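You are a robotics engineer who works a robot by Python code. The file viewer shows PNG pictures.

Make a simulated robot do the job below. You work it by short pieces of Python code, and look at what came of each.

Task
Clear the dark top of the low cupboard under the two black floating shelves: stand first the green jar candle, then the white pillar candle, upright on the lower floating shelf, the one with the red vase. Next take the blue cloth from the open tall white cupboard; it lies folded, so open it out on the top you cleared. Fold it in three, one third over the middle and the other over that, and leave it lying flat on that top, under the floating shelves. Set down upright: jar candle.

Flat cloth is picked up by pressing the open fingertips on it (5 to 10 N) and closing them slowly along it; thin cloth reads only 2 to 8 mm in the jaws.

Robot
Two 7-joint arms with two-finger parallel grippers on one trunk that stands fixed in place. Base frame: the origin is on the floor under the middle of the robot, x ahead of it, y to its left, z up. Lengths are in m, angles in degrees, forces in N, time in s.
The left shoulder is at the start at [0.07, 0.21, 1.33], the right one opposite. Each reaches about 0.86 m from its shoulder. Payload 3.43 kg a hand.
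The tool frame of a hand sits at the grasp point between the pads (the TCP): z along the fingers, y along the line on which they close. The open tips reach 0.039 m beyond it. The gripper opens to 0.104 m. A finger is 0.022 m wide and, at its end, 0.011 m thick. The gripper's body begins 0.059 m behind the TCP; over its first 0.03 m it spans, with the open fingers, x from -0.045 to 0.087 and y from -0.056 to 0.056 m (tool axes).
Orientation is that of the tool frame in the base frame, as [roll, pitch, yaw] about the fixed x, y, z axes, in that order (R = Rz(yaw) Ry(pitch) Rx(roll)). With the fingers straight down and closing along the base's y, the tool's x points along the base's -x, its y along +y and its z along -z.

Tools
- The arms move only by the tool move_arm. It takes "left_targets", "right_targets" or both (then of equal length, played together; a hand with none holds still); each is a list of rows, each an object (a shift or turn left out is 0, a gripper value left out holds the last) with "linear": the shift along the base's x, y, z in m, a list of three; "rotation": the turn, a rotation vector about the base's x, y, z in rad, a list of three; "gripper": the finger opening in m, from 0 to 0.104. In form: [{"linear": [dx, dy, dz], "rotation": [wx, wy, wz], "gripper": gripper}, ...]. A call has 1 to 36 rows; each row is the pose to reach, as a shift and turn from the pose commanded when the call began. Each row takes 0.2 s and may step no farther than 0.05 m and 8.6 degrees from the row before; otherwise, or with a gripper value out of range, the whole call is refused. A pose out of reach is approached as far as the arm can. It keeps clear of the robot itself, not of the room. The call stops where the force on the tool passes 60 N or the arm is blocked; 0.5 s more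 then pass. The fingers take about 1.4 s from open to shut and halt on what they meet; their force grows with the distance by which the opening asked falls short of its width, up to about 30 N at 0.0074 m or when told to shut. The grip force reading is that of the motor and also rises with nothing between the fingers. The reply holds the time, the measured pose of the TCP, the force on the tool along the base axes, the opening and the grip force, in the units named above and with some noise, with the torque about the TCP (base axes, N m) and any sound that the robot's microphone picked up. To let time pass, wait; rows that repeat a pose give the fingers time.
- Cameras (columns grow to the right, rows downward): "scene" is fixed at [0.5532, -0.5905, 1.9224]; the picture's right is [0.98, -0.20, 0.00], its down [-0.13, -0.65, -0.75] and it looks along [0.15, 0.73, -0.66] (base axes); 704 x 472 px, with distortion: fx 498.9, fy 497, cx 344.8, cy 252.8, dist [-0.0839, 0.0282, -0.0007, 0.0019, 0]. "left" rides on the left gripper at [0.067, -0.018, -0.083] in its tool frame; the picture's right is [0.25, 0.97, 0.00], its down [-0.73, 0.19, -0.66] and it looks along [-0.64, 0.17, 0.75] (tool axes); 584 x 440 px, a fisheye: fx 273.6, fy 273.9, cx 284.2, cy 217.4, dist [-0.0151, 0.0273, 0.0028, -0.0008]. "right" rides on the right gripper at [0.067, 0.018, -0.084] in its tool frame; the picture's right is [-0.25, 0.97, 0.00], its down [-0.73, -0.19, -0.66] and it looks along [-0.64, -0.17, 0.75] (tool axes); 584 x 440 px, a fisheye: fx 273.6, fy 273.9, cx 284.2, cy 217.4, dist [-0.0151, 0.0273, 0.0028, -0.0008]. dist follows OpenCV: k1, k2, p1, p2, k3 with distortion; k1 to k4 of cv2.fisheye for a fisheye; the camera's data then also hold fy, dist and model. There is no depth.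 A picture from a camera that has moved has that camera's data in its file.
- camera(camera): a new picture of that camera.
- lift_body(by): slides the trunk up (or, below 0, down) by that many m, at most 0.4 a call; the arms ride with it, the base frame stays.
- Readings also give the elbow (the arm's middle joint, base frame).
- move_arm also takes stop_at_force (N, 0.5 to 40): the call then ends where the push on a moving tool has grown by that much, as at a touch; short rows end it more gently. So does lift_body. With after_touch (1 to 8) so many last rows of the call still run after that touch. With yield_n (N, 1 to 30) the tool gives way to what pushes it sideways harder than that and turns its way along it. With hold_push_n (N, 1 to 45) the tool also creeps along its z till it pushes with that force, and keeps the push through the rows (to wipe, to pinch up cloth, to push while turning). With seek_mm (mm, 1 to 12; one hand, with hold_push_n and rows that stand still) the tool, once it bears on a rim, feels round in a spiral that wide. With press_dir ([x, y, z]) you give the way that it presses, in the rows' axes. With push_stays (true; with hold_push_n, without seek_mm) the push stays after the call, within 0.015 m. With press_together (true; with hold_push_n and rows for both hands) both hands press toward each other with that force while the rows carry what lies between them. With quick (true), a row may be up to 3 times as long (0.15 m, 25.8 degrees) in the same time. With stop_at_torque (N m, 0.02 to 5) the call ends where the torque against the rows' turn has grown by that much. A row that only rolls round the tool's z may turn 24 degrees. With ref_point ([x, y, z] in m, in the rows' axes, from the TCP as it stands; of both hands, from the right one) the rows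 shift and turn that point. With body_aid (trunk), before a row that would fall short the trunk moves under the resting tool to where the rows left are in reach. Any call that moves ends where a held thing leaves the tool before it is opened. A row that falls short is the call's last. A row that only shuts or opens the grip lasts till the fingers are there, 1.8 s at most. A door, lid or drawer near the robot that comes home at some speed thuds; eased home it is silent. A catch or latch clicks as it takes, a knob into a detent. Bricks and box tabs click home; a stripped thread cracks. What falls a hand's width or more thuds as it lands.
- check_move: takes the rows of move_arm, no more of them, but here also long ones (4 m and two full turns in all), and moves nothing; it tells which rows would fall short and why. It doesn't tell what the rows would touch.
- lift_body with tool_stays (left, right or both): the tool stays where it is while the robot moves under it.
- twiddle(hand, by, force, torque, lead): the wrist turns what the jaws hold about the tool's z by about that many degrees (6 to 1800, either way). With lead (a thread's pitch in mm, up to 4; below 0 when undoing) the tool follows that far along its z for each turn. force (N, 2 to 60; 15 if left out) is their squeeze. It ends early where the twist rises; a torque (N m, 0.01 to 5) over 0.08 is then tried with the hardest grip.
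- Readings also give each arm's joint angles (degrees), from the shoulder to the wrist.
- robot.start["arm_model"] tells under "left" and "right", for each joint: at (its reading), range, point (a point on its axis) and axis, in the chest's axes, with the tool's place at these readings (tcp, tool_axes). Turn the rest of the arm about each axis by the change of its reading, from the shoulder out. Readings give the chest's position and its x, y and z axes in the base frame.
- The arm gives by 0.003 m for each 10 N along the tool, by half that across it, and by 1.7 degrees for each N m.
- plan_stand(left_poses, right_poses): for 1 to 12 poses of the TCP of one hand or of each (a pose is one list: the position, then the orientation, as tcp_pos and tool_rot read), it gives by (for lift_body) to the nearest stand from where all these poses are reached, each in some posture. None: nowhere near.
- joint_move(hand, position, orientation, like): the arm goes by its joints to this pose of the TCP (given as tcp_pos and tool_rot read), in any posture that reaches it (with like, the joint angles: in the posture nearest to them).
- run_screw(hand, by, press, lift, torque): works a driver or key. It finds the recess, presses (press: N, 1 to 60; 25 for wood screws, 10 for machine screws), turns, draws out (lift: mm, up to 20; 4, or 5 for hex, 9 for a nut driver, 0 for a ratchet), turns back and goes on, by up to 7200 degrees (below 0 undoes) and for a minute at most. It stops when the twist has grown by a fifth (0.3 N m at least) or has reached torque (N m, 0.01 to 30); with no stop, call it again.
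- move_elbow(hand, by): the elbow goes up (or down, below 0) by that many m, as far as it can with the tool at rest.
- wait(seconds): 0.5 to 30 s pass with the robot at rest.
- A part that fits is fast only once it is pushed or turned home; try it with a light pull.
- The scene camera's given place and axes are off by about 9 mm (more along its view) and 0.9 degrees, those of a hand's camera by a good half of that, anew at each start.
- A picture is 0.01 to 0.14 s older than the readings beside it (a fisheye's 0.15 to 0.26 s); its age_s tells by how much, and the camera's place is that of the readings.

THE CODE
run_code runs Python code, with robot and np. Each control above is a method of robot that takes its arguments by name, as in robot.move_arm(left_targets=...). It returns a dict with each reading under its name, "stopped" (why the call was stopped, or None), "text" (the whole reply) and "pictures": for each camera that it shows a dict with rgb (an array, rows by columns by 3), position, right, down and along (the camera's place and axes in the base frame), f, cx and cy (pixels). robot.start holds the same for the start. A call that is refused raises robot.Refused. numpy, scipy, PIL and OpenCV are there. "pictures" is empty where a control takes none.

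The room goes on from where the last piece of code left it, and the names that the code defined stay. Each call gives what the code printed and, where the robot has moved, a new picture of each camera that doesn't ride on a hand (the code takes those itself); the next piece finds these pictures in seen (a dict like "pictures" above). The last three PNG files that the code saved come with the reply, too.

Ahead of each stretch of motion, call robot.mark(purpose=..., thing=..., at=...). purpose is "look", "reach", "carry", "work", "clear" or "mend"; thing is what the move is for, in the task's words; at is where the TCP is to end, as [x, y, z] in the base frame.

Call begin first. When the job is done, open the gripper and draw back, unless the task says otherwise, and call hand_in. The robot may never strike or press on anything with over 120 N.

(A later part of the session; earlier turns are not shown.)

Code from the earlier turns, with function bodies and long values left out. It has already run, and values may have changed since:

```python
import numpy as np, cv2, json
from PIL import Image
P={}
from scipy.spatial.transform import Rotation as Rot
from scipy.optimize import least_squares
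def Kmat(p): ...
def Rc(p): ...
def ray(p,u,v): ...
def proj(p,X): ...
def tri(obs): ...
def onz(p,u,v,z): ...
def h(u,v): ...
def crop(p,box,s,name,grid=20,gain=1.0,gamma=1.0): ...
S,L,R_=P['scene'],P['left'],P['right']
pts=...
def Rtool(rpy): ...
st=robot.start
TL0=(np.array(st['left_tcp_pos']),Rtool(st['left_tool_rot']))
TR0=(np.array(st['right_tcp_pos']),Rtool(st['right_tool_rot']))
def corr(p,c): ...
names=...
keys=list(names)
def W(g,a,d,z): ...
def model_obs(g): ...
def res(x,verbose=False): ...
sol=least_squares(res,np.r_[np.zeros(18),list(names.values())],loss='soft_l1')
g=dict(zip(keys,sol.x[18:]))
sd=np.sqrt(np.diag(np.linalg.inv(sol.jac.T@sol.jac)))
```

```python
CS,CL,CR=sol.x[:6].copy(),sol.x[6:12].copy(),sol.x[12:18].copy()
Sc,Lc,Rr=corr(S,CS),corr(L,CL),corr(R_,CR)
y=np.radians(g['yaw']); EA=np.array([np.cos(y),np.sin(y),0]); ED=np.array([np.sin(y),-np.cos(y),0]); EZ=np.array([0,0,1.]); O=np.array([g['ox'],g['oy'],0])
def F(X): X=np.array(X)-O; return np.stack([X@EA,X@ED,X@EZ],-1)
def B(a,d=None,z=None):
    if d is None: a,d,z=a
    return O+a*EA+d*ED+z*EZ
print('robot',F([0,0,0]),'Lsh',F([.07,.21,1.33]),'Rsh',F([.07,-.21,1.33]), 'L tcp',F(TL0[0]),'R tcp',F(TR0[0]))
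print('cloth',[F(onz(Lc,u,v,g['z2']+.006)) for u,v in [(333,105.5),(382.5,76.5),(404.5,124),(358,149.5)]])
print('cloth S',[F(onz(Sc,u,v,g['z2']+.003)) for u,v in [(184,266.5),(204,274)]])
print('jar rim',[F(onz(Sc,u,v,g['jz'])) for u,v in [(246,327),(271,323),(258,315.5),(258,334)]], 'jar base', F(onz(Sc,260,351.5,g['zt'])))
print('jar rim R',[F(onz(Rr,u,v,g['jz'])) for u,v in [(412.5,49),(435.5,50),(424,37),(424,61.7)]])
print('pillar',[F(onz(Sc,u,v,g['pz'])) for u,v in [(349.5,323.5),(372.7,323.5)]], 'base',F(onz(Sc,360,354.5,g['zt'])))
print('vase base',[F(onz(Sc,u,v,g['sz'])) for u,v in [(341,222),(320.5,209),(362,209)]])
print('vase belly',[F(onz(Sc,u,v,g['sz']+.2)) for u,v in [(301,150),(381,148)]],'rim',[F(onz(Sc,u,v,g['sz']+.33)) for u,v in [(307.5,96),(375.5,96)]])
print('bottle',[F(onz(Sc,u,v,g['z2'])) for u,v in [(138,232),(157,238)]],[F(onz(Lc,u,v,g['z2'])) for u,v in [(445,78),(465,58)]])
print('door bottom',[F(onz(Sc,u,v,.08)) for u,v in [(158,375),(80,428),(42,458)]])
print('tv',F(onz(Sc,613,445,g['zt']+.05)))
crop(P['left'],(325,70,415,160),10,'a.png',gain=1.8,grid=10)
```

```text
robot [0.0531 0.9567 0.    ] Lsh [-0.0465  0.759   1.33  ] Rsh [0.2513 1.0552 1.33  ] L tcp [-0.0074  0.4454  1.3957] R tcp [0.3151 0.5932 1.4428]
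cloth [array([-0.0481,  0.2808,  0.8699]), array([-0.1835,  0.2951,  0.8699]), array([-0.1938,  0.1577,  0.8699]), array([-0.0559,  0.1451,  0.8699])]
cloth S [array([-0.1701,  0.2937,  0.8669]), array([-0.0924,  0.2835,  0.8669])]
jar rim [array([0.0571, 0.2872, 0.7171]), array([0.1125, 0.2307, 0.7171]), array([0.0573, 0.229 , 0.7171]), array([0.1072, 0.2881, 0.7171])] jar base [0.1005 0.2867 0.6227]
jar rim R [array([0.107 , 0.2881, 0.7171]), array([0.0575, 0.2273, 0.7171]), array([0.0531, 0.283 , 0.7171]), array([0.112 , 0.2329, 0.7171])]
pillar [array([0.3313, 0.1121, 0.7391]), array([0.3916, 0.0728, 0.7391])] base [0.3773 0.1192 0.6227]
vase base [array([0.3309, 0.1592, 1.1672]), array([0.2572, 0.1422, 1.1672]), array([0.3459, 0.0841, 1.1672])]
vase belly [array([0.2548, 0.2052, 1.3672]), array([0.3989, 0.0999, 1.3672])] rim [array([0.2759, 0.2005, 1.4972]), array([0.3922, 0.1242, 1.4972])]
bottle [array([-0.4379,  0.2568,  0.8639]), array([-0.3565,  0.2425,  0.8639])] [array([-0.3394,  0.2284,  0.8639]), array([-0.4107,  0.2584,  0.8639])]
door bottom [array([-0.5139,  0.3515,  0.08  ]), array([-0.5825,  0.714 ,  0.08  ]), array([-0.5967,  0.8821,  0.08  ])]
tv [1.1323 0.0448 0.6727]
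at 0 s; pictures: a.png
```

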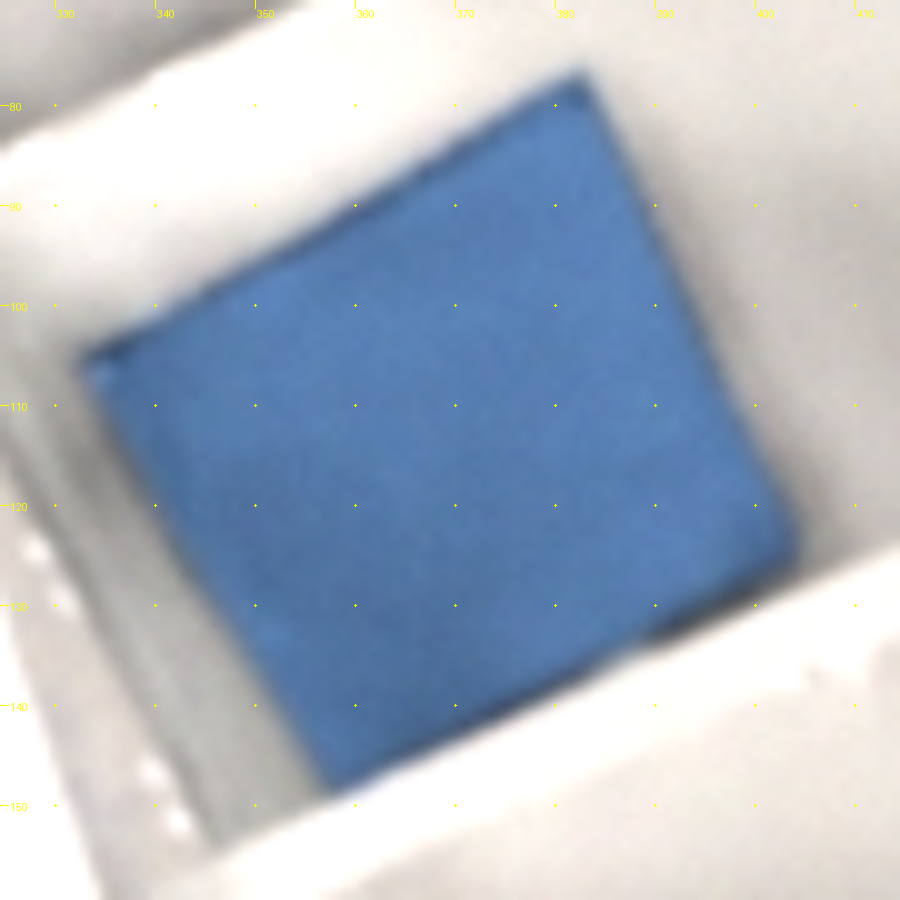

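```python
AM=st['arm_model']; CH_R=np.array(st['chest axes']).T; CH_P=np.array(st['chest position'])
def rodr(a,t):
    K=np.array([[0,-a[2],a[1]],[a[2],0,-a[0]],[-a[1],a[0],0]]); return np.eye(3)+np.sin(t)*K+(1-np.cos(t))*K@K
ARM={}
for hnd in AM:
    m=AM[hnd]; ax=np.array(m['axis']); ax/=np.linalg.norm(ax,axis=1)[:,None]
    Rt=Rot.from_matrix(np.array(m['tool_axes']).T).as_matrix()
    ARM[hnd]=dict(at=np.array(m['at']),rng=np.array(m['range']),pt=np.array(m['point']),ax=ax,tcp=np.array(m['tcp']),Rt=Rt)
def fk(hnd,q,cz=1.3302):
    m=ARM[hnd]; R=CH_R.copy(); t=np.array([CH_P[0],CH_P[1],cz]); pts=[]; axs=[]
    for i in range(7):
        pts.append(R@m['pt'][i]+t); axs.append(R@m['ax'][i])
        Ri=rodr(m['ax'][i],np.radians(q[i]-m['at'][i])); t=t+R@(m['pt'][i]-Ri@m['pt'][i]); R=R@Ri
    return R@m['tcp']+t,R@m['Rt'],np.array(pts),np.array(axs)
def ik(hnd,p,R,q0,cz,it=60,center=0.0):
    m=ARM[hnd]; q=np.array(q0,float); lo,hi=m['rng'][:,0]+2,m['rng'][:,1]-2
    for k in range(it):
        t,Rt,pts,axs=fk(hnd,q,cz); e=np.r_[p-t,.25*Rot.from_matrix(R@Rt.T).as_rotvec()]
        if np.linalg.norm(e)<2e-4 and (center==0 or k>5): break
        J=np.r_[np.cross(axs,t-pts).T,.25*axs.T]
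        act=np.ones(7)
        for _ in range(3):
            Ja=J*act; Jp=Ja.T@np.linalg.inv(Ja@Ja.T+2e-4*np.eye(6)); dq=Jp@e
            if center: dq+=act*((np.eye(7)-Jp@Ja)@(-center*((q-(lo+hi)/2)/((hi-lo)/2))**3))
            bad=((q<=lo+1e-6)&(dq<0))|((q>=hi-1e-6)&(dq>0))
            if not (bad&(act>0)).any(): break
            act[bad]=0
        dq*=min(1,.3/max(abs(dq).max(),1e-9)); q=np.clip(q+np.degrees(dq),lo,hi)
    return q,np.linalg.norm(e)
for hnd in ARM:
    t,R,pts,_=fk(hnd,st[hnd+'_joint angles']); print(t,st[hnd+'_tcp_pos'],pts)
print(fk('left',[0,0,0,0,0,0,0])[2],fk('left',[0,0,0,0,0,0,0])[:2])
def ori(head,pitch,roll=0):
    # head: heading of the fingers, 0 = into the wall, + = toward +a (right); pitch: below level; roll about z, 0 = camera on top
    hd=np.radians(head); f=-ED*np.cos(hd)+EA*np.sin(hd); pt=np.radians(pitch)
    z=f*np.cos(pt)-EZ*np.sin(pt); x=f*np.sin(pt)+EZ*np.cos(pt); y=np.cross(z,x)
    return np.stack([x,y,z],1)@rodr(np.array([0,0,1.]),np.radians(roll))
def rpy(R): return Rot.from_matrix(R).as_euler('xyz',degrees=True)
rng=np.random.default_rng(0)
def sols(hnd,p,R,cz,n=25):
    m=ARM[hnd]; out=[]
    for i in range(n):
        q,e=ik(hnd,p,R,rng.uniform(m['rng'][:,0],m['rng'][:,1]),cz,center=.1)
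        if e<1e-3 and all(abs(q-o).max()>25 for o in out): out.append(q)
    return out
for nm,p,R,czs in [('jar',B(.083,.259,.68),ori(10,40),[1.2,1.1,1.0]),('jar shelf',B(.11,.13,1.225),ori(10,40),[1.44,1.3,1.2]),('pillar',B(.361,.092,.69),ori(30,20),[1.0,.9,.8]),('pillar shelf',B(.5,.15,1.235),ori(40,20),[1.44,1.35])]:
    for cz in czs:
        print(nm,cz)
        for q in sols('left',p,R,cz,12): print('   ',q.round(0),'elbow',F(fk('left',q,cz)[2][3]))
```

```text
[0.3168 0.4021 1.3973] [0.32, 0.4034, 1.3957] [[0.0699 0.1393 1.3305]
 [0.0699 0.21   1.3304]
 [0.0608 0.2685 1.419 ]
 [0.0692 0.4007 1.6316]
 [0.2873 0.3448 1.6368]
 [0.3165 0.402  1.5968]
 [0.3166 0.4021 1.5418]]
[0.437  0.0682 1.4447] [0.4426, 0.0705, 1.4428] [[ 0.0701 -0.1384  1.3304]
 [ 0.0701 -0.2091  1.3305]
 [ 0.1038 -0.1844  1.4285]
 [ 0.202  -0.1068  1.6453]
 [ 0.3637  0.0498  1.653 ]
 [ 0.4366  0.0681  1.6442]
 [ 0.4367  0.0681  1.5892]]
[[0.0699 0.1393 1.3305]
 [0.0699 0.21   1.3304]
 [0.0699 0.21   1.2239]
 [0.1002 0.21   0.9753]
 [0.07   0.21   0.7521]
 [0.07   0.2099 0.6764]
 [0.0699 0.21   0.6214]] (array([0.0699, 0.2099, 0.4769]), array([[-1.    , -0.0001,  0.0001],
       [-0.0002,  1.    , -0.0001],
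       [-0.0001, -0.0001, -1.    ]]))
jar 1.2
    [   0.   26.   -6.   81.   14.  -42. -143.] elbow [-0.1321  0.6302  0.8791]
    [  56.   54. -118.   82.    5.  -53.  -50.] elbow [-0.1076  0.438   1.0579]
jar 1.1
    [ 29. -19.  63. 100.  10. -53. 131.] elbow [0.1459 0.6954 0.807 ]
    [ 10.  58. -36. 100.  -2. -61. -93.] elbow [-0.2098  0.5117  0.9021]
    [  73.   63. -122.  100.  -11.  -58.  -44.] elbow [-0.1424  0.4226  1.0316]
    [ 84.  -6. 142. 100.  -4. -51.  59.] elbow [0.2126 0.5222 1.0385]
jar 1.0
    [ 10.  10.  16. 113.  34. -75. 163.] elbow [-0.0333  0.6446  0.6629]
    [103.  -2. 142. 113.  10. -50.  37.] elbow [0.1972 0.5048 1.0548]
    [-64. 137.   8. 113. -23. -52.  -2.] elbow [-0.0404  0.4138  1.0885]
    [  91.   69. -121.  112.  -41.  -58.  -27.] elbow [-0.1669  0.4238  0.987 ]
    [   4.   22.   15.  113.   -3.  -77. -151.] elbow [-0.1103  0.6222  0.6773]
    [ 82. -19. 112. 113.  27. -53.  58.] elbow [0.2556 0.579  0.9422]
    [ 42. -19.  57. 112.  48. -63.  95.] elbow [0.187  0.652  0.7532]
jar shelf 1.44
    [  94.   65. -102.   87.  -50.  -38.  -44.] elbow [-0.1429  0.4159  1.4468]
    [ 92.  -7. 100.  88.  42. -32.  54.] elbow [0.2142 0.5161 1.4475]
    [ 45.  11.  23.  86.  56. -73. 126.] elbow [0.084  0.5172 1.2132]
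    [ 72.  -7.  68.  86.  56. -46.  77.] elbow [0.2038 0.5263 1.3393]
    [-54. 143.   1.  90. -18. -22.  -8.] elbow [-0.0242  0.4339  1.5845]
    [115.   7. 139.  91.  16. -21.  26.] elbow [0.137  0.4812 1.5674]
jar shelf 1.3
    [ 127.   59. -124.   86.  -62.  -24.  -36.] elbow [-0.1331  0.4303  1.4075]
    [ 50.  30.   5.  91.  28. -97. 168.] elbow [0.0051 0.4515 1.1276]
    [ 88.  -3.  60.  83.  77. -38.  61.] elbow [0.1983 0.5    1.302 ]
    [117.  -4. 108.  89.  44. -13.  37.] elbow [0.1802 0.5293 1.4516]
    [  56.   34.  -11.   84.   69. -100.  139.] elbow [0.0014 0.4352 1.1592]
jar shelf 1.2
    [109.  -4.  74.  77.  72. -17.  53.] elbow [0.1838 0.5173 1.325 ]
    [-28. 145.   8.  84. -39.   3. -19.] elbow [-0.0758  0.5018  1.4452]
    [ 140.   52. -131.   78.  -67.  -13.  -37.] elbow [-0.1164  0.4524  1.3681]
    [130.  -3. 111.  83.  43.   2.  33.] elbow [0.1432 0.5515 1.4194]
pillar 1.0
    [ 53.   5.  27.  35.   1. -17. 160.] elbow [0.1322 0.5181 0.8078]
    [ 59.  -2.  62.  35.  -1. -17. 125.] elbow [0.1652 0.5272 0.8317]
    [  78.   25. -131.   35.    0.  -22.  -47.] elbow [0.0896 0.4417 0.9117]
    [  71.   28. -103.   35.    2.  -22.  -74.] elbow [0.0709 0.4427 0.8855]
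    [ 77.  -1. 128.  35.  -3. -19.  58.] elbow [0.1818 0.5034 0.9027]
    [  52.   18.  -21.   35.    3.  -18. -150.] elbow [0.084  0.4863 0.8116]
pillar 0.9
    [ 66. -10.  62.  54.   9. -31. 117.] elbow [0.2086 0.548  0.7683]
    [  91.   33. -124.   54.   -9.  -27.  -54.] elbow [0.0508 0.4164 0.8876]
    [  54.   25.  -26.   54.   -4.  -36. -141.] elbow [0.0518 0.4617 0.7301]
    [ 95.  -3. 139.  54.   4. -23.  41.] elbow [0.2037 0.5054 0.9101]
    [ 79.  37. -94.  54.  -9. -30. -79.] elbow [0.0285 0.4158 0.8401]
pillar 0.8
    [  99.   37. -114.   59.  -21.  -27.  -60.] elbow [0.0278 0.4121 0.8347]
    [  65.   32.  -36.   60.  -17.  -44. -123.] elbow [0.0354 0.4294 0.6923]
    [ 61.   0.  25.  60.  13. -46. 151.] elbow [0.1718 0.518  0.6545]
    [108.  -4. 139.  60.  11. -19.  35.] elbow [0.1998 0.5163 0.8866]
    [ 78.  39. -66.  59. -22. -37. -96.] elbow [0.0164 0.4118 0.7498]
    [ 69.  -8.  45.  59.  20. -41. 125.] elbow [0.2108 0.5381 0.6908]
pillar shelf 1.44
    [ 64.  -3.  21.  32.   6. -24. 158.] elbow [0.1957 0.5307 1.3129]
    [ 89.  -7. 137.  32.   4. -10.  43.] elbow [0.2206 0.5251 1.4097]
    [ 78.  17. -88.  31.  -9. -19. -88.] elbow [0.1435 0.4656 1.3708]
    [  71.   15.  -60.   31.   -7.  -23. -115.] elbow [0.142  0.4726 1.3431]
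    [  66.   11.  -33.   32.   -3.  -25. -144.] elbow [0.1519 0.489  1.3188]
pillar shelf 1.35
    [ 69.  -7.  25.  41.  13. -35. 149.] elbow [0.2156 0.5385 1.2519]
    [  70.   14.  -31.   41.  -10.  -37. -141.] elbow [0.1432 0.472  1.2573]
    [ 91.  20. -99.  40. -19. -20. -74.] elbow [0.1314 0.4502 1.3504]
    [100. -10. 135.  41.  11.  -9.  43.] elbow [0.2307 0.5385 1.3898]
    [  98.   16. -127.   40.  -17.  -14.  -48.] elbow [0.1454 0.4604 1.3823]
at 0 s; pictures: none, as the robot has not moved
```

```python
import time
from scipy.interpolate import PchipInterpolator
from scipy.spatial.transform import Slerp
ZT=g['zt']; ZS=g['sz']; Z2=g['z2']
BOX={'side':(-.022,0,0,.336,0,2.2),'wall':(-1,3,-.2,0,0,2.5),'low':(0,2.5,0,.372,0,ZT),'shelf':(0,.64,0,.223,1.119,ZS),'upper':(0,.64,0,.223,1.66,1.715),
'c1':(-.505,-.02,0,.331,.484,.504),'c2':(-.505,-.02,0,.331,Z2-.02,Z2),'c3':(-.505,-.02,0,.331,1.18,1.205),'c4':(-.505,-.02,0,.331,1.52,1.56),'lside':(-.6,-.503,0,.9,0,2.2),
'vase':(.215,.39,.025,.205,ZS+.1,ZS+.36),'vasefoot':(.23,.375,.04,.19,ZS,ZS+.1),'bottle':(-.45,-.33,.15,.27,Z2,Z2+.27)}
def boxd(Pf,b):
    lo=np.array(b[0::2]);hi=np.array(b[1::2]); d=np.maximum(lo-Pf,Pf-hi)
    return np.linalg.norm(np.maximum(d,0),axis=1)+np.minimum(d.max(1),0)
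def spheres(hnd,q,cz,w=.104):
    t,R,p,ax=fk(hnd,q,cz); out={}
    seg=lambda a,b,r,n:[(*(a+(b-a)*s),r) for s in np.linspace(0,1,n)]
    out['upper']=seg(p[1],p[3],.06,6)+seg(p[3]-.025*ax[3],p[3]+.025*ax[3],.058,2)
    out['fore']=seg(p[3],p[4],.052,7)+seg(p[4]-.03*ax[4],p[4]+.03*ax[4],.052,2)
    out['wrist']=seg(p[5]-.025*ax[5],p[5]+.025*ax[5],.045,2)+seg(p[5],t-.125*R[:,2],.048,3)
    sg=-1 if hnd=='left' else 1
    out['hand']=[(*(t+R@[x,y,z]),.012) for x in(-.02,.02) for y in(-.047,0,.047) for z in(-.07,-.11)]+[(*(t+R@[-.047,y,z]),.012) for y in(-.02,.02) for z in(-.1,-.14)]+[(*(t+R@[.075,sg*.02,-.092]),.026)]
    out['fing']=[(*(t+R@[0,s*(w/2+r*.8),z]),r) for s in(-1,1) for z,r in((.032,.008),(.01,.011),(-.02,.012),(-.05,.013))]
    return {k:np.array(v) for k,v in out.items()}
def clear(hnd,q,cz,w=.104,skip=()):
    o={}
    for k,s in spheres(hnd,q,cz,w).items():
        Pf=F(s[:,:3]); best=min(((boxd(Pf,b)-s[:,3]).min(),n) for n,b in BOX.items() if n not in skip); o[k]=best
    return o
def fmtc(o): return ' '.join(f'{k}:{v[0]*1000:.0f}({v[1]})' for k,v in o.items())
last=st
CMD={'left':[TL0[0].copy(),TL0[1].copy()],'right':[TR0[0].copy(),TR0[1].copy()]}
def path(hnd,wps,v=.04,wdeg=7.5,ease=True,n=None,start=None):
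    # wps: (furniture pos, R or None, grip or None); smooth path through them -> absolute poses
    p0,R0=start or CMD[hnd]; ps=[p0];Rs=[R0];gs=[last[hnd+'_width']]; anyg=False
    for w in wps:
        ps.append(B(w[0])); Rs.append(Rs[-1] if len(w)<2 or w[1] is None else w[1])
        if len(w)>2 and w[2] is not None: gs.append(w[2]); anyg=True
        else: gs.append(gs[-1])
    ps=np.array(ps); rr=Rot.from_matrix(Rs)
    c=np.r_[0,np.cumsum([max(np.linalg.norm(ps[i+1]-ps[i])/v,np.degrees((rr[i+1]*rr[i].inv()).magnitude())/wdeg,1e-3) for i in range(len(ps)-1)])]
    fp=PchipInterpolator(c,F(ps)); sl=Slerp(c,rr)
    s=np.linspace(0,c[-1],800); pp=fp(s); ro=sl(s)
    cc=np.r_[0,np.cumsum(np.maximum(np.maximum(np.linalg.norm(np.diff(pp,axis=0),axis=1)/v,np.degrees((ro[1:]*ro[:-1].inv()).magnitude())/wdeg),1e-9))]
    N=n or max(1,int(np.ceil(cc[-1]+(1.3 if ease else 0)-1e-6)))
    wt=np.ones(N)
    if ease and N>=3: wt[0]=.55; wt[-1]=.35; wt[-2]=.8
    u=np.cumsum(wt)/wt.sum()*cc[-1]; si=np.clip(np.interp(u,cc,s),0,c[-1])
    return [(B(fp(x)),sl(x).as_matrix(),float(np.clip(np.interp(x,c,gs),0,.104)) if anyg else None) for x in si]
def rows(hnd,poses):
    p0,R0=CMD[hnd]; out=[]
    for p,R,gr in poses:
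        r={'linear':[float(x) for x in p-p0],'rotation':[float(x) for x in Rot.from_matrix(R@R0.T).as_rotvec()]}
        if gr is not None: r['gripper']=gr
        out.append(r)
    return out
def sim(hnd,poses,q0=None,cz=None,w=.104,every=2,center=.03,skip=()):
    q=np.array(q0 if q0 is not None else last[hnd+'_joint angles']); cz=cz or last['chest position'][2]
    for i,(p,R,gr) in enumerate(poses):
        q,e=ik(hnd,p,R,q,cz,center=center)
        if gr is not None: w=gr
        if every and (i%every==0 or i==len(poses)-1): print(i,F(p).round(3),q.round(0),f'e{e*1000:.0f}','el',F(fk(hnd,q,cz)[2][3]).round(2),fmtc(clear(hnd,q,cz,w,skip)))
    return q
Rj=ori(8,45)
ps=path('left',[((.03,.48,1.2),Rot.from_rotvec([0,0,np.radians(-70)]).as_matrix()@TL0[1]),((.07,.43,.95),ori(15,62)),((.07,.35,.79),Rj)])
print(len(ps)); q=sim('left',ps)
r=robot.check_move(left_targets=rows('left',ps)); print(r)
```

```text
27
0 [-0.005  0.449  1.385] [  5. 145.  11. 111. -78.  56. 116.] e0 el [-0.19  0.62  1.63] upper:215(c4) fore:106(side) wrist:63(side) hand:52(side) fing:57(side)
2 [0.003 0.461 1.345] [  6. 141.  12. 121. -72.  52. 114.] e0 el [-0.2   0.6   1.61] upper:200(c4) fore:113(side) wrist:77(side) hand:62(side) fing:56(side)
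4 [0.011 0.47  1.304] [  4. 137.  12. 128. -67.  46. 108.] e0 el [-0.21  0.59  1.6 ] upper:181(c4) fore:115(side) wrist:86(side) hand:75(side) fing:60(side)
6 [0.019 0.477 1.263] [  0. 134.  12. 133. -63.  38. 100.] e0 el [-0.2   0.56  1.58] upper:159(c4) fore:112(side) wrist:90(side) hand:80(side) fing:68(side)
8 [0.026 0.48  1.222] [ -6. 132.  13. 137. -59.  30.  90.] e0 el [-0.19  0.54  1.57] upper:136(c4) fore:105(side) wrist:91(side) hand:83(side) fing:82(side)
10 [0.034 0.48  1.18 ] [-14. 132.  14. 140. -57.  20.  81.] e0 el [-0.17  0.51  1.56] upper:112(c4) fore:106(side) wrist:98(side) hand:93(side) fing:101(side)
12 [0.043 0.476 1.14 ] [-23. 145.   4. 142. -39.   5.  71.] e3 el [-0.09  0.52  1.59] upper:116(c4) fore:113(side) wrist:110(side) hand:85(side) fing:117(side)
14 [0.052 0.469 1.101] [-34. 145.   8. 142. -41.  -8.  61.] e7 el [-0.05  0.48  1.56] upper:83(c4) fore:98(side) wrist:117(side) hand:69(side) fing:130(side)
16 [0.06  0.46  1.059] [-46. 145.  12. 142. -43. -23.  52.] e4 el [-0.02  0.45  1.51] upper:52(side) fore:66(side) wrist:122(side) hand:63(side) fing:120(side)
18 [0.067 0.448 1.015] [-59. 143.  16. 140. -46. -37.  40.] e0 el [-0.01  0.43  1.46] upper:27(side) fore:40(side) wrist:123(side) hand:61(side) fing:95(side)
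20 [0.07  0.434 0.965] [-64. 145.   4. 134. -23. -46.  12.] e12 el [0.   0.42 1.43] upper:21(side) fore:33(side) wrist:107(side) hand:53(side) fing:62(side)
22 [0.07  0.409 0.898] [-64. 145.  -0. 128. -17. -44.   4.] e75 el [0.   0.42 1.43] upper:21(side) fore:33(side) wrist:75(side) hand:30(side) fing:21(side)
24 [0.07  0.372 0.829] [-64. 145.  -2. 122. -16. -39.   5.] e143 el [0.   0.42 1.43] upper:21(side) fore:32(side) wrist:46(side) hand:18(side) fing:-6(side)
26 [0.07 0.35 0.79] [-64. 145.  -2. 119. -16. -37.   6.] e184 el [0.   0.42 1.43] upper:21(side) fore:32(side) wrist:33(side) hand:4(side) fing:-13(side)
{'stopped': None, 'text': 'left hand would fall short: row 22, 23, 24, 25, 26, 27 (row 22: joint 1, 2 at its end (1 is at the shoulder); short by 0.035 m and 5.0 degrees; another posture of the arm reaches the last pose; with body_aid the robot looks for a place from which the rows are in reach)', 'left hand would fall short': 'row 22, 23, 24, 25, 26, 27 (row 22: joint 1, 2 at its end (1 is at the shoulder); short by 0.035 m and 5.0 degrees; another posture of the arm reaches the last pose; with body_aid the robot looks for a place from which the rows are in reach)', 'pictures': {}}
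at 0 s; pictures: scene
```

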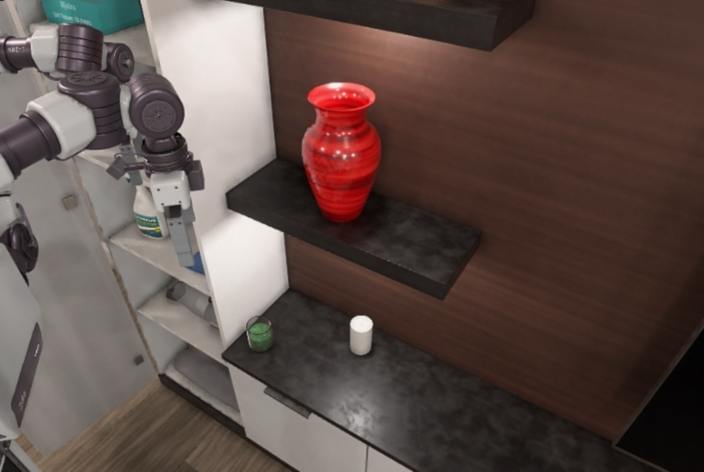

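```python
def jpath(hnd,q0,q1,cz,n=21,verbose=False,w=.104):
    p0=fk(hnd,q0,cz)[0];p1=fk(hnd,q1,cz)[0]; u=(p1-p0)/np.linalg.norm(p1-p0); dev=0; mc=(9,''); zmin=9; Ln=0; pp=p0
    for s in np.linspace(0,1,n):
        q=q0+(q1-q0)*s; t=fk(hnd,q,cz)[0]; k=np.clip((t-p0)@u,0,np.linalg.norm(p1-p0)); dev=max(dev,np.linalg.norm(t-p0-k*u)); zmin=min(zmin,t[2]); Ln+=np.linalg.norm(t-pp); pp=t
        c=clear(hnd,q,cz,w); m=min((v[0],k+'/'+v[1]) for k,v in c.items()); mc=min(mc,m)
        if verbose: print(round(s,2),F(t).round(3),t.round(2),q.round(0),fmtc(c))
    return round(dev,3),round(min(p0[2],p1[2])-zmin,3),(round(mc[0],3),mc[1]),round(Ln,3)
q0=np.array(st['left_joint angles'])
def family(hnd,p,R,cz,n=40):
    m=ARM[hnd]; out=[]
    for i in range(n):
        q,e=ik(hnd,p,R,rng.uniform(m['rng'][:,0],m['rng'][:,1]),cz,center=0)
        if e<1e-3 and all(abs(q-o).max()>12 for o in out): out.append(q)
    return out
for pos,R in [((.07,.36,.80),ori(8,48)),((.08,.45,.9),ori(8,48)),((.08,.48,1.0),ori(8,55))]:
    print(pos)
    for q in sorted(family('left',B(pos),R,1.3302),key=lambda q:q[2]):
        print('  ',q.round(0),'el',F(fk('left',q)[2][3]).round(2),jpath('left',q0,q,1.3302))
```

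```text
(0.07, 0.36, 0.8)
   [  71.   45. -144.   98.  -13.  -62.  -14.] el [-0.05  0.42  1.22] (np.float64(0.184), np.float64(0.013), (np.float64(-0.045), 'wrist/c3'), np.float64(0.79))
   [  60.   53. -127.   98.   -7.  -63.  -33.] el [-0.1   0.43  1.2 ] (np.float64(0.189), np.float64(0.0), (np.float64(-0.043), 'wrist/c3'), np.float64(0.763))
   [ 35.  58. -92.  98.   5. -63. -63.] el [-0.17  0.47  1.15] (np.float64(0.186), np.float64(0.0), (np.float64(-0.05), 'wrist/c3'), np.float64(0.751))
   [ 25.  58. -79.  98.   8. -63. -73.] el [-0.18  0.49  1.14] (np.float64(0.183), np.float64(0.0), (np.float64(-0.06), 'wrist/c3'), np.float64(0.745))
   [   3.   50.  -47.   98.   17.  -61. -101.] el [-0.21  0.55  1.09] (np.float64(0.179), np.float64(0.0), (np.float64(-0.059), 'wrist/side'), np.float64(0.736))
   [  -4.   43.  -34.   98.   20.  -59. -115.] el [-0.21  0.59  1.06] (np.float64(0.183), np.float64(0.0), (np.float64(-0.057), 'wrist/side'), np.float64(0.739))
   [ -10.   28.  -14.   97.   22.  -56. -139.] el [-0.18  0.67  1.01] (np.float64(0.198), np.float64(0.0), (np.float64(-0.058), 'wrist/side'), np.float64(0.754))
   [  -9.    5.   11.   98.   19.  -50. -170.] el [-0.09  0.75  0.98] (np.float64(0.225), np.float64(0.0), (np.float64(-0.058), 'wrist/side'), np.float64(0.799))
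   [ -3.  -9.  29.  98.  14. -48. 170.] el [-0.01  0.78  0.98] (np.float64(0.245), np.float64(0.0), (np.float64(-0.058), 'wrist/side'), np.float64(0.861))
   [  6. -20.  47.  98.   9. -46. 154.] el [0.06 0.79 0.99] (np.float64(0.265), np.float64(0.0), (np.float64(-0.059), 'wrist/side'), np.float64(0.953))
   [ 62. -19. 135.  98. -15. -48.  88.] el [0.23 0.62 1.15] (np.float64(0.445), np.float64(-0.0), (np.float64(-0.049), 'wrist/c3'), np.float64(1.769))
(0.08, 0.45, 0.9)
   [  68.   52. -145.  126.   52.  -89.  -78.] el [-0.09  0.42  1.22] (np.float64(0.17), np.float64(0.0), (np.float64(-0.035), 'wrist/c3'), np.float64(0.685))
   [  50.   61. -112.  127.   17.  -88.  -66.] el [-0.16  0.45  1.2 ] (np.float64(0.182), np.float64(-0.0), (np.float64(-0.035), 'hand/c3'), np.float64(0.673))
   [ 41.  63. -97. 127.   4. -88. -61.] el [-0.18  0.46  1.18] (np.float64(0.184), np.float64(0.0), (np.float64(-0.031), 'wrist/c3'), np.float64(0.67))
   [ 20.  61. -65. 127. -22. -88. -52.] el [-0.2   0.49  1.15] (np.float64(0.18), np.float64(0.0), (np.float64(-0.034), 'hand/c3'), np.float64(0.661))
   [  2.  49. -30. 126. -61. -89. -39.] el [-0.2   0.55  1.09] (np.float64(0.173), np.float64(-0.0), (np.float64(-0.03), 'hand/c3'), np.float64(0.652))
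   [ -2.  39. -15. 125. -82. -91. -34.] el [-0.19  0.59  1.05] (np.float64(0.172), np.float64(-0.0), (np.float64(-0.024), 'hand/c3'), np.float64(0.652))
   [-11.   9. -15. 125.  82. -62. 147.] el [-0.1   0.75  0.98] (np.float64(0.225), np.float64(-0.0), (np.float64(-0.028), 'wrist/side'), np.float64(0.793))
   [-12.  -4.  -2. 126.  67. -60. 143.] el [-0.06  0.81  0.98] (np.float64(0.222), np.float64(-0.0), (np.float64(-0.026), 'wrist/side'), np.float64(0.796))
   [ -8. -21.  18. 126.  47. -58. 137.] el [0.02 0.86 0.99] (np.float64(0.22), np.float64(0.0), (np.float64(-0.024), 'wrist/side'), np.float64(0.82))
(0.08, 0.48, 1.0)
at 0 s; pictures: none, as the robot has not moved
```

```python
VASE=(.301,.116)
BOX.pop('vase');BOX.pop('vasefoot')
def vased(Pf):
    hh=Pf[:,2]-ZS; r=np.interp(hh,[0,.07,.12,.175,.22,.26,.306],[.054,.073,.086,.094,.085,.06,.075])
    dr=np.hypot(Pf[:,0]-VASE[0],Pf[:,1]-VASE[1])-r; dz=np.maximum(-hh,hh-.306)
    return np.hypot(np.maximum(dr,0),np.maximum(dz,0))+np.minimum(np.maximum(dr,dz),0)
def clear(hnd,q,cz,w=.104,skip=()):
    o={}
    for k,s in spheres(hnd,q,cz,w).items():
        Pf=F(s[:,:3]); o[k]=min([((boxd(Pf,b)-s[:,3]).min(),n) for n,b in BOX.items() if n not in skip]+[((vased(Pf)-s[:,3]).min(),'vase')])
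    return o
cz=1.3302
tg=[]
for pos,R in [((.075,.40,.80),ori(8,32)),((.10,.45,.88),ori(8,40))]:
    f=[q for q in family('left',B(pos),R,cz,40) if q[2]<0 and q[6]<0]; tg+=[(pos,q) for q in f]
print(len(tg))
out=[]; t0=time.time()
for k in range(120):
    pos=(rng.uniform(.03,.2),rng.uniform(.42,.58),rng.uniform(1.05,1.25))
    yaw=rng.uniform(-140,-30); pit=rng.uniform(55,90)
    R=ori(-(135+yaw),pit)
    ps=path('left',[(pos,R)],ease=False,v=.06,wdeg=15); q=q0.copy(); ok=True
    for p,Rr_,_ in ps:
        q,e=ik('left',p,Rr_,q,cz,center=.03)
        if e>1e-3: ok=False;break
    if not ok: continue
    for pos2,q1 in tg[::2]:
        j=jpath('left',q,q1,cz,n=9); out.append((j[2][0],j[3]+np.linalg.norm(B(pos)-TL0[0]),np.round(pos,2),round(yaw),round(pit),q.round(0),pos2,q1.round(0),j))
    if time.time()-t0>50: break
out.sort(key=lambda o:-o[0])
for o in out[:14]: print(o[0],round(o[1],2),*o[2:8],float(o[8][0]),o[8][2][1])
```

```text
8
0.024 1.02 [0.05 0.54 1.08] -36 73 [-49. 145.  27. 141. -54.  10. 139.] (0.075, 0.4, 0.8) [  62.   36. -144.   98.  -19.  -88.   -1.] 0.197 fing/c2
0.019 0.71 [0.07 0.48 1.11] -109 89 [-35. 134.  19. 137. -50.   7.  52.] (0.1, 0.45, 0.88) [  63.   49. -132.  121.    4.  -94.  -39.] 0.128 fing/side
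0.016 1.03 [0.06 0.47 1.05] -102 84 [-48. 136.  20. 136. -49.  -6.  60.] (0.075, 0.4, 0.8) [  62.   36. -144.   98.  -19.  -88.   -1.] 0.21 fing/side
0.012 0.7 [0.09 0.54 1.25] -57 87 [-14. 143.  32. 141. -53.  36. 116.] (0.1, 0.45, 0.88) [  63.   49. -132.  121.    4.  -94.  -39.] 0.139 hand/side
0.008 0.92 [0.04 0.47 1.14] -87 74 [-33. 144.  21. 142. -58.   7.  83.] (0.075, 0.4, 0.8) [  62.   36. -144.   98.  -19.  -88.   -1.] 0.174 fing/side
0.006 0.73 [0.11 0.54 1.22] -97 84 [-23. 145.  39. 142. -55.  29.  83.] (0.1, 0.45, 0.88) [  63.   49. -132.  121.    4.  -94.  -39.] 0.154 hand/c3
0.003 0.64 [0.07 0.51 1.24] -49 87 [-11. 139.  25. 139. -57.  36. 116.] (0.1, 0.45, 0.88) [  63.   49. -132.  121.    4.  -94.  -39.] 0.117 hand/side
0.002 0.79 [0.05 0.54 1.08] -36 73 [-49. 145.  27. 141. -54.  10. 139.] (0.1, 0.45, 0.88) [  63.   49. -132.  121.    4.  -94.  -39.] 0.154 fing/side
0.002 0.84 [0.14 0.53 1.13] -118 88 [-40. 145.  35. 139. -50.  10.  60.] (0.1, 0.45, 0.88) [  63.   49. -132.  121.    4.  -94.  -39.] 0.186 hand/side
0.002 0.8 [0.04 0.46 1.08] -61 74 [-45. 143.  20. 133. -56.   7. 103.] (0.1, 0.45, 0.88) [  63.   49. -132.  121.    4.  -94.  -39.] 0.164 fing/side
-0.001 1.04 [0.06 0.43 1.06] -135 71 [-48. 136.  19. 139. -53. -23.  31.] (0.075, 0.4, 0.8) [  62.   36. -144.   98.  -19.  -88.   -1.] 0.222 hand/c3
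-0.002 0.73 [0.07 0.48 1.1 ] -89 87 [-37. 135.  20. 137. -50.   6.  73.] (0.1, 0.45, 0.88) [  63.   49. -132.  121.    4.  -94.  -39.] 0.135 fing/side
-0.003 0.94 [0.08 0.48 1.13] -55 86 [-34. 138.  23. 136. -51.  13. 109.] (0.075, 0.4, 0.8) [  62.   36. -144.   98.  -19.  -88.   -1.] 0.174 hand/side
-0.003 1.1 [0.12 0.48 1.08] -73 87 [-47. 142.  26. 132. -47.   6.  94.] (0.075, 0.4, 0.8) [  62.   36. -144.   98.  -19.  -88.   -1.] 0.236 hand/side
at 0 s; pictures: none, as the robot has not moved
```

```python
from scipy.optimize import minimize
def minclear(hnd,q,cz,w=.104):
    s=np.concatenate(list(spheres(hnd,q,cz,w).values())); Pf=F(s[:,:3])
    bb=np.array(list(BOX.values())); d=np.maximum(bb[None,:,0::2]-Pf[:,None],Pf[:,None]-bb[None,:,1::2])
    dd=(np.linalg.norm(np.maximum(d,0),axis=2)+np.minimum(d.max(2),0)).min(1)
    return (np.minimum(dd,vased(Pf))-s[:,3]).min()
goal=B(.075,.37,.76); Rg=ori(8,28); lo,hi=ARM['left']['rng'][:,0]+8,ARM['left']['rng'][:,1]-8
def cost(q):
    c=0; pp=None; Ln=0; rot=0; mc=9
    for s in np.linspace(0,1,11):
        qq=q0+(q-q0)*s; t,R,p,_=fk('left',qq,cz)
        if s>0:
            Ln+=np.linalg.norm(t-pp); rot+=Rot.from_matrix(R@Rp.T).magnitude(); m=minclear('left',qq,cz); c+=200*max(0,.062-m)**2
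        c+=100*max(0,.24-min(np.hypot(*t[:2]),np.hypot(*p[5][:2])))**2
        pp=t;Rp=R
    Ln+=np.linalg.norm(t-goal); rot+=Rot.from_matrix(R@Rg.T).magnitude()
    return c+Ln+.1*rot+1e-3*max(0,q[1]-60)**2+1e-3*max(0,q[2]+40)**2+1e-3*max(0,q[6]-40)**2+2e-4*max(0,abs(q[5])-95)**2+2e-4*max(0,abs(q[4])-65)**2
best=[]
for qi in ([40,60,-97,130,4,-80,-50],[10,55,-50,135,-40,-40,0],[70,50,-130,130,-30,-60,-20]):
    r=minimize(cost,np.array(qi,float),method='Powell',bounds=list(zip(lo,hi)),options=dict(maxfev=1200,xtol=.5,ftol=1e-3))
    t,R,p,_=fk('left',r.x,cz); print(round(r.fun,3),r.x.round(0),F(t),'z',F(R[:,2]+O),'x',F(R[:,0]+O),jpath('left',q0,r.x,cz)); best.append(r.x)
```

```text
2.365 [  81.   63. -135.  135.  -76.  -41.   35.] [-0.0941  0.5219  0.907 ] z [-0.2982 -0.1772 -0.9379] x [-0.0388 -0.9796  0.1974] (np.float64(0.138), np.float64(0.003), (np.float64(0.024), 'wrist/c4'), np.float64(0.62))
3.081 [  15.   69. -116.  136.  -72.  -19.   40.] [-0.3439  0.8729  1.0133] z [-0.6944  0.6692 -0.2646] x [-0.564  -0.7345 -0.3774] (np.float64(0.193), np.float64(0.037), (np.float64(0.016), 'fore/c4'), np.float64(0.82))
2.487 [ 89.  65. -63. 136. -67.  24.  41.] [0.2052 0.5703 1.2112] z [ 0.5007  0.3863 -0.7746] x [ 0.0556 -0.9074 -0.4166] (np.float64(0.131), np.float64(0.009), (np.float64(0.027), 'fing/side'), np.float64(0.465))
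at 0 s; pictures: none, as the robot has not moved
```

```python
cz=1.3302
fam=sorted([q for q in family('left',goal,Rg,cz,60) if q[2]<0 and q[6]<0],key=lambda q:q[2])
for q in fam: print(q.round(0),F(fk('left',q,cz)[2][3]).round(2),round(minclear('left',q,cz),3))
def cost2(qm,q1,det=False):
    c=0; pp=None; Ln=0; rot=0; mc=9
    qs=[q0+(qm-q0)*s for s in np.linspace(0,1,6)]+[qm+(q1-qm)*s for s in np.linspace(0,1,9)[1:]]
    for i,qq in enumerate(qs):
        t,R,p,_=fk('left',qq,cz)
        if i>0:
            Ln+=np.linalg.norm(t-pp); rot+=Rot.from_matrix(R@Rp.T).magnitude(); m=minclear('left',qq,cz); c+=200*max(0,.06-m)**2
        c+=100*max(0,.25-min(np.hypot(*t[:2]),np.hypot(*p[5][:2])))**2
        pp=t;Rp=R
    if det: print('len',Ln,'rot',np.degrees(rot))
    return c+Ln+.1*rot
cands=[]
for q1 in fam[1::2]:
    r=minimize(cost2,np.array([20,80,-50,135,-50,0,30.]),args=(q1,),method='L-BFGS-B',bounds=list(zip(lo,hi+[0,6,0,2,0,0,0])),options=dict(maxfun=700,eps=.3))
    t,R,p,_=fk('left',r.x,cz); print(round(r.fun,3),r.x.round(0),q1.round(0),F(t),'z',F(R[:,2]+O),[float(x) if not isinstance(x,tuple) else (float(x[0]),x[1]) for x in jpath('left',q0,r.x,cz)+jpath('left',r.x,q1,cz)]); cost2(r.x,q1,True); cands.append((r.x,q1))
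```

```text
[  30.   40. -115.   74.   65.  -66.  -92.] [-0.1   0.52  1.07] 0.012
[  21.   40.  -97.   74.   66.  -57. -104.] [-0.12  0.54  1.06] 0.012
[   4.   34.  -61.   75.   61.  -41. -124.] [-0.15  0.61  1.02] 0.012
[  -3.   29.  -44.   77.   55.  -32. -133.] [-0.15  0.65  1.01] 0.012
[  -8.   22.  -28.   78.   48.  -25. -143.] [-0.15  0.69  1.  ] 0.012
[ -11.    8.   -4.   81.   34.  -16. -160.] [-0.11  0.75  0.98] 0.012
2.09 [  74.   84. -109.  138.  -76.  -23.   74.] [  21.   40.  -97.   74.   66.  -57. -104.] [-0.094   0.5334  0.9458] z [-0.1545  0.037  -0.9873] [0.137, 0.0, (0.032, 'wrist/c4'), 0.568, 0.092, 0.0, (0.012, 'fing/side'), 0.428]
len 0.988766320675119 rot 200.94074441648667
2.315 [ 28. 101. -66. 138. -63.   5.  32.] [  -3.   29.  -44.   77.   55.  -32. -133.] [-0.1322  0.5987  0.9941] z [-0.0388  0.4149 -0.909 ] [0.103, 0.0, (0.031, 'wrist/c4'), 0.508, 0.167, 0.0, (0.012, 'fing/side'), 0.607]
len 1.1097903426814437 rot 258.66221470233506
2.327 [  34.  123. -106.  138.   24.   33.   77.] [ -11.    8.   -4.   81.   34.  -16. -160.] [-0.0273  0.5473  1.1333] z [ 0.9207  0.0191 -0.3899] [0.088, 0.001, (0.027, 'wrist/c4'), 0.354, 0.25, 0.0, (0.012, 'fing/side'), 0.7]
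len 1.0452679133463467 rot 321.7762876252073
at 0 s; pictures: none, as the robot has not moved
```

```python
goal=B(.10,.38,.76); Rg=ori(-6,28)
def cost3(q,qa,det=False):
    c=0; pp=None; Ln=0; rot=0; mc=9
    for s in np.linspace(0,1,11):
        qq=qa+(q-qa)*s; t,R,p,_=fk('left',qq,cz)
        if s>0:
            Ln+=np.linalg.norm(t-pp); rot+=Rot.from_matrix(R@Rp.T).magnitude(); m=minclear('left',qq,cz); c+=200*max(0,.06-m)**2; mc=min(mc,m)
        c+=100*max(0,.26-min(np.hypot(*t[:2]),np.hypot(*p[5][:2])))**2
        pp=t;Rp=R
    Ln+=np.linalg.norm(t-goal); rot+=Rot.from_matrix(R@Rg.T).magnitude()
    if det: print('   len',round(Ln,3),'rot',round(np.degrees(rot)),'mc',round(mc,3))
    return c+Ln+.1*rot+1e-3*max(0,q[1]-55)**2+1e-3*max(0,q[6]-10)**2+2e-4*max(0,abs(q[5])-90)**2+2e-4*max(0,abs(q[4])-65)**2
for pos,yaw,pit in [((0.0,.5,1.17),-40,90),((0.02,.5,1.12),-70,90),((0.0,.48,1.12),-100,90)]:
    R=ori(-(135+yaw),pit); ps=path('left',[(pos,R)]); qa=sim('left',ps,every=30)
    for qi in ([20,50,-90,120,0,-60,-50],[-10,40,-20,110,30,-20,-60]):
        r=minimize(cost3,np.array(qi,float),args=(qa,),method='L-BFGS-B',bounds=list(zip(lo,hi)),options=dict(maxfun=500,eps=.3))
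        t,R,p,_=fk('left',r.x,cz); print('  ',round(r.fun,3),r.x.round(0),F(t),'z',F(R[:,2]+O),'x',F(R[:,0]+O)); cost3(r.x,qa,True)
```

```text
0 [-0.007  0.45   1.377] [  6. 144.  10. 113. -77.  56. 119.] e0 el [-0.19  0.62  1.62] upper:215(c4) fore:106(side) wrist:64(side) hand:53(side) fing:59(side)
7 [-0.    0.5   1.17] [ -8. 145. -11. 142. -33.  19. 110.] e9 el [-0.14  0.56  1.61] upper:167(c4) fore:95(side) wrist:102(side) hand:96(side) fing:81(side)
   0.688 [-16.  56.   3. 136. -67. -58.  10.] [0.0556 0.4476 0.9527] z [ 0.3331 -0.4778 -0.8128] x [-0.6555 -0.7371  0.1646]
   len 0.453 rot 134 mc 0.059
   0.689 [-16.  55.   2. 136. -67. -59.   6.] [0.0548 0.4481 0.9509] z [ 0.3245 -0.4869 -0.811 ] x [-0.6083 -0.764   0.2153]
   len 0.454 rot 134 mc 0.059
0 [-0.006  0.448  1.38 ] [  6. 145.  10. 112. -77.  56. 117.] e0 el [-0.19  0.62  1.63] upper:216(c4) fore:105(side) wrist:63(side) hand:52(side) fing:57(side)
10 [0.02 0.5  1.12] [-22. 145.  -8. 142. -28.   7.  83.] e7 el [-0.1   0.52  1.59] upper:120(c4) fore:86(side) wrist:103(side) hand:96(side) fing:99(side)
   0.594 [-17.  55.   3. 136. -66. -61.  -0.] [0.0457 0.4451 0.9498] z [ 0.2989 -0.5078 -0.808 ] x [-0.5559 -0.7808  0.2851]
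   len 0.404 rot 108 mc 0.059
   0.594 [-17.  55.   3. 136. -66. -61.  -0.] [0.0456 0.4451 0.9497] z [ 0.2985 -0.508  -0.808 ] x [-0.5557 -0.7808  0.2856]
   len 0.404 rot 108 mc 0.059
0 [-0.007  0.447  1.385] [  5. 145.  10. 111. -79.  56. 116.] e0 el [-0.19  0.62  1.63] upper:215(c4) fore:103(side) wrist:60(side) hand:50(side) fing:56(side)
14 [-0.    0.48  1.12] [-17. 124.   4. 141. -55.   9.  50.] e0 el [-0.19  0.49  1.51] upper:98(c4) fore:75(side) wrist:92(side) hand:73(c3) fing:107(side)
   0.648 [  44.   57. -107.  127.   -8.  -92.  -22.] [0.0685 0.4988 0.8679] z [ 0.0732 -0.6429 -0.7625] x [-0.2258 -0.7554  0.6152]
   len 0.469 rot 96 mc 0.057
   0.57 [-15.  56.  -7. 136. -68. -66.   3.] [0.0367 0.4739 0.9222] z [ 0.2347 -0.4869 -0.8413] x [-0.5079 -0.7994  0.321 ]
   len 0.416 rot 86 mc 0.058
at 0 s; pictures: none, as the robot has not moved
```

```python
LOG=[]
def show(r):
    global last
    if 'left_tcp_pos' in r: last=r
    print('t',r.get('clock'),'stop:',r['stopped'],'chest z',r['chest position'][2])
    for hnd in('left','right'):
        print(hnd,'F',F(r[hnd+'_tcp_pos']),'rpy',r[hnd+'_tool_rot'],'f',r[hnd+'_ft_force'],'m',r[hnd+'_moment'],'w',r[hnd+'_width'],'g',r[hnd+'_gripper_force'],'q',r[hnd+'_joint angles'],'el',F(r[hnd+'_elbow']).round(2))
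    std=set(st.keys()); ex={k:v for k,v in r.items() if k not in std}
    if ex: print(ex)
    extra=[l for l in r['text'].split('\n') if l.split(':')[0] not in std]
    if extra: print(extra)
def meas(hnd,r=None):
    r=r or last; return [np.array(r[hnd+'_tcp_pos']),Rtool(r[hnd+'_tool_rot'])]
def sync(hnd): CMD[hnd]=meas(hnd)
def mark(purpose,thing,pos): robot.mark(purpose=purpose,thing=thing,at=[float(x) for x in B(pos)])
def go(hnd,poses,**kw):
    r=robot.move_arm(**{hnd+'_targets':rows(hnd,poses)},**kw); show(r)
    if r['stopped'] or 'hold_push_n' in kw or 'short' in r['text']: sync(hnd)
    else: CMD[hnd]=[poses[-1][0].copy(),poses[-1][1].copy()]
    print('cmd-meas',(F(CMD[hnd][0])-F(r[hnd+'_tcp_pos']))*1000)
    return r
def lift(by,**kw):
    r=robot.lift_body(by=by,**kw); show(r); sync('left'); sync('right'); return r
def chk(hnd,poses): print(robot.check_move(**{hnd+'_targets':rows(hnd,poses)})['text'])
mark('reach','green jar candle',(.083,.259,.69))
lift(-.08)
ps=path('left',[((.01,.47,1.06),ori(-35,90))]); sim('left',ps,every=3); chk('left',ps)
```

```text
t 1.6 stop: None chest z 1.2503
left F [-0.0066  0.4448  1.3165] rpy [-179.9, -0.1, -180.0] f [-0.3, -0.1, -0.6] m [0.02, 0.01, -0.01] w 0.104 g 0.1 q [5.8, 146.7, 9.8, 109.3, -79.9, 58.0, 117.1] el [-0.18  0.63  1.55]
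right F [0.3133 0.5941 1.364 ] rpy [-179.9, 0.0, -180.0] f [-0.3, 0.0, 0.0] m [-0.01, 0.01, 0.01] w 0.1039 g 0.0 q [161.0, -13.5, -137.7, 72.9, -29.3, 83.3, -165.2] el [0.27 0.89 1.56]
0 [-0.006  0.446  1.306] [  5. 145.  11. 110. -79.  56. 115.] e0 el [-0.19  0.62  1.55] upper:209(c4) fore:102(side) wrist:59(side) hand:49(side) fing:54(side)
3 [-0.002  0.451  1.25 ] [  5. 140.   9. 121. -70.  49. 106.] e0 el [-0.2   0.6   1.53] upper:191(c4) fore:100(side) wrist:67(side) hand:52(side) fing:43(side)
6 [0.001 0.457 1.194] [  3. 135.   8. 129. -65.  40.  92.] e0 el [-0.21  0.57  1.51] upper:170(c4) fore:94(side) wrist:73(side) hand:61(side) fing:46(side)
9 [0.005 0.462 1.138] [ -2. 131.   6. 135. -61.  30.  76.] e0 el [-0.21  0.54  1.48] upper:148(c4) fore:85(side) wrist:77(side) hand:63(side) fing:63(side)
12 [0.009 0.468 1.082] [-11. 127.   6. 138. -57.  18.  58.] e0 el [-0.2   0.51  1.46] upper:130(c4) fore:76(side) wrist:81(side) hand:70(c3) fing:91(side)
14 [0.01 0.47 1.06] [-15. 126.   6. 139. -56.  14.  50.] e0 el [-0.19  0.5   1.45] upper:122(c4) fore:72(side) wrist:83(side) hand:62(side) fing:103(side)
every row is in reach
at 2 s; pictures: scene
```

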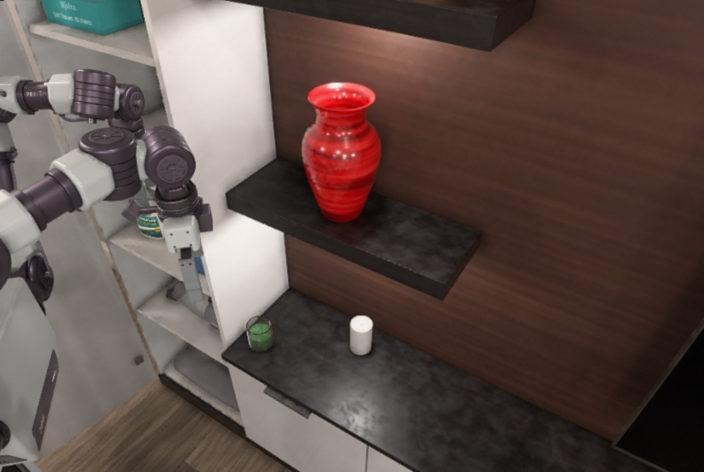

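```python
PIC={}
def snap(c,name,s=2,gamma=.8,save=True):
    r=robot.camera(camera=c); p=r['pictures'][c]; PIC[name]=p
    if save: crop(p,(0,0,p['rgb'].shape[1],p['rgb'].shape[0]),s,name+'.png',gamma=gamma,grid=40)
    return p
snap('left','l1',save=False); snap('right','r1',save=False); PIC['s1']=seen['scene']
go('left',ps)
snap('left','l2')
cz=last['chest position'][2]; qa=np.array(last['left_joint angles'])
for qi in ([20,50,-90,120,0,-60,-50],[-10,40,-20,110,-30,-40,-20]):
    r=minimize(cost3,np.array(qi,float),args=(qa,),method='L-BFGS-B',bounds=list(zip(lo,hi)),options=dict(maxfun=700,eps=.3))
    t,R,p,_=fk('left',r.x,cz); print('  ',round(r.fun,3),r.x.round(0),F(t),'z',F(R[:,2]+O),'x',F(R[:,0]+O)); cost3(r.x,qa,True)
```

```text
t 5.7 stop: None chest z 1.2503
left F [0.0093 0.4722 1.06  ] rpy [179.8, 0.2, 79.7] f [0.5, -0.2, 0.6] m [0.03, -0.01, 0.03] w 0.104 g 0.0 q [-14.8, 123.6, 8.9, 139.9, -59.2, 14.2, 50.8] el [-0.2   0.5   1.44]
right F [0.3133 0.5939 1.3636] rpy [-179.9, 0.0, -179.9] f [-0.3, -0.1, -0.2] m [-0.01, 0.01, 0.0] w 0.1039 g 0.1 q [161.0, -13.4, -137.6, 73.1, -29.3, 83.2, -165.2] el [0.27 0.89 1.57]
{"left joints allow a turn about the tool's z of": [220.0, -120.0]}
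["left joints allow a turn about the tool's z of: [220.0, -120.0]"]
cmd-meas [ 0.7298 -2.1511  0.    ]
   0.61 [  54.   57. -118.  129.   -4.  -93.  -27.] [0.0728 0.4887 0.8088] z [ 0.1023 -0.6648 -0.74  ] x [-0.1273 -0.7465  0.6531]
   len 0.419 rot 100 mc 0.054
   0.567 [-18.  56.  -1. 136. -66. -52.  11.] [0.0574 0.4903 0.8472] z [ 0.3595 -0.3366 -0.8703] x [-0.6135 -0.788   0.0513]
   len 0.38 rot 97 mc 0.054
at 6 s; pictures: scene, l2.png
```

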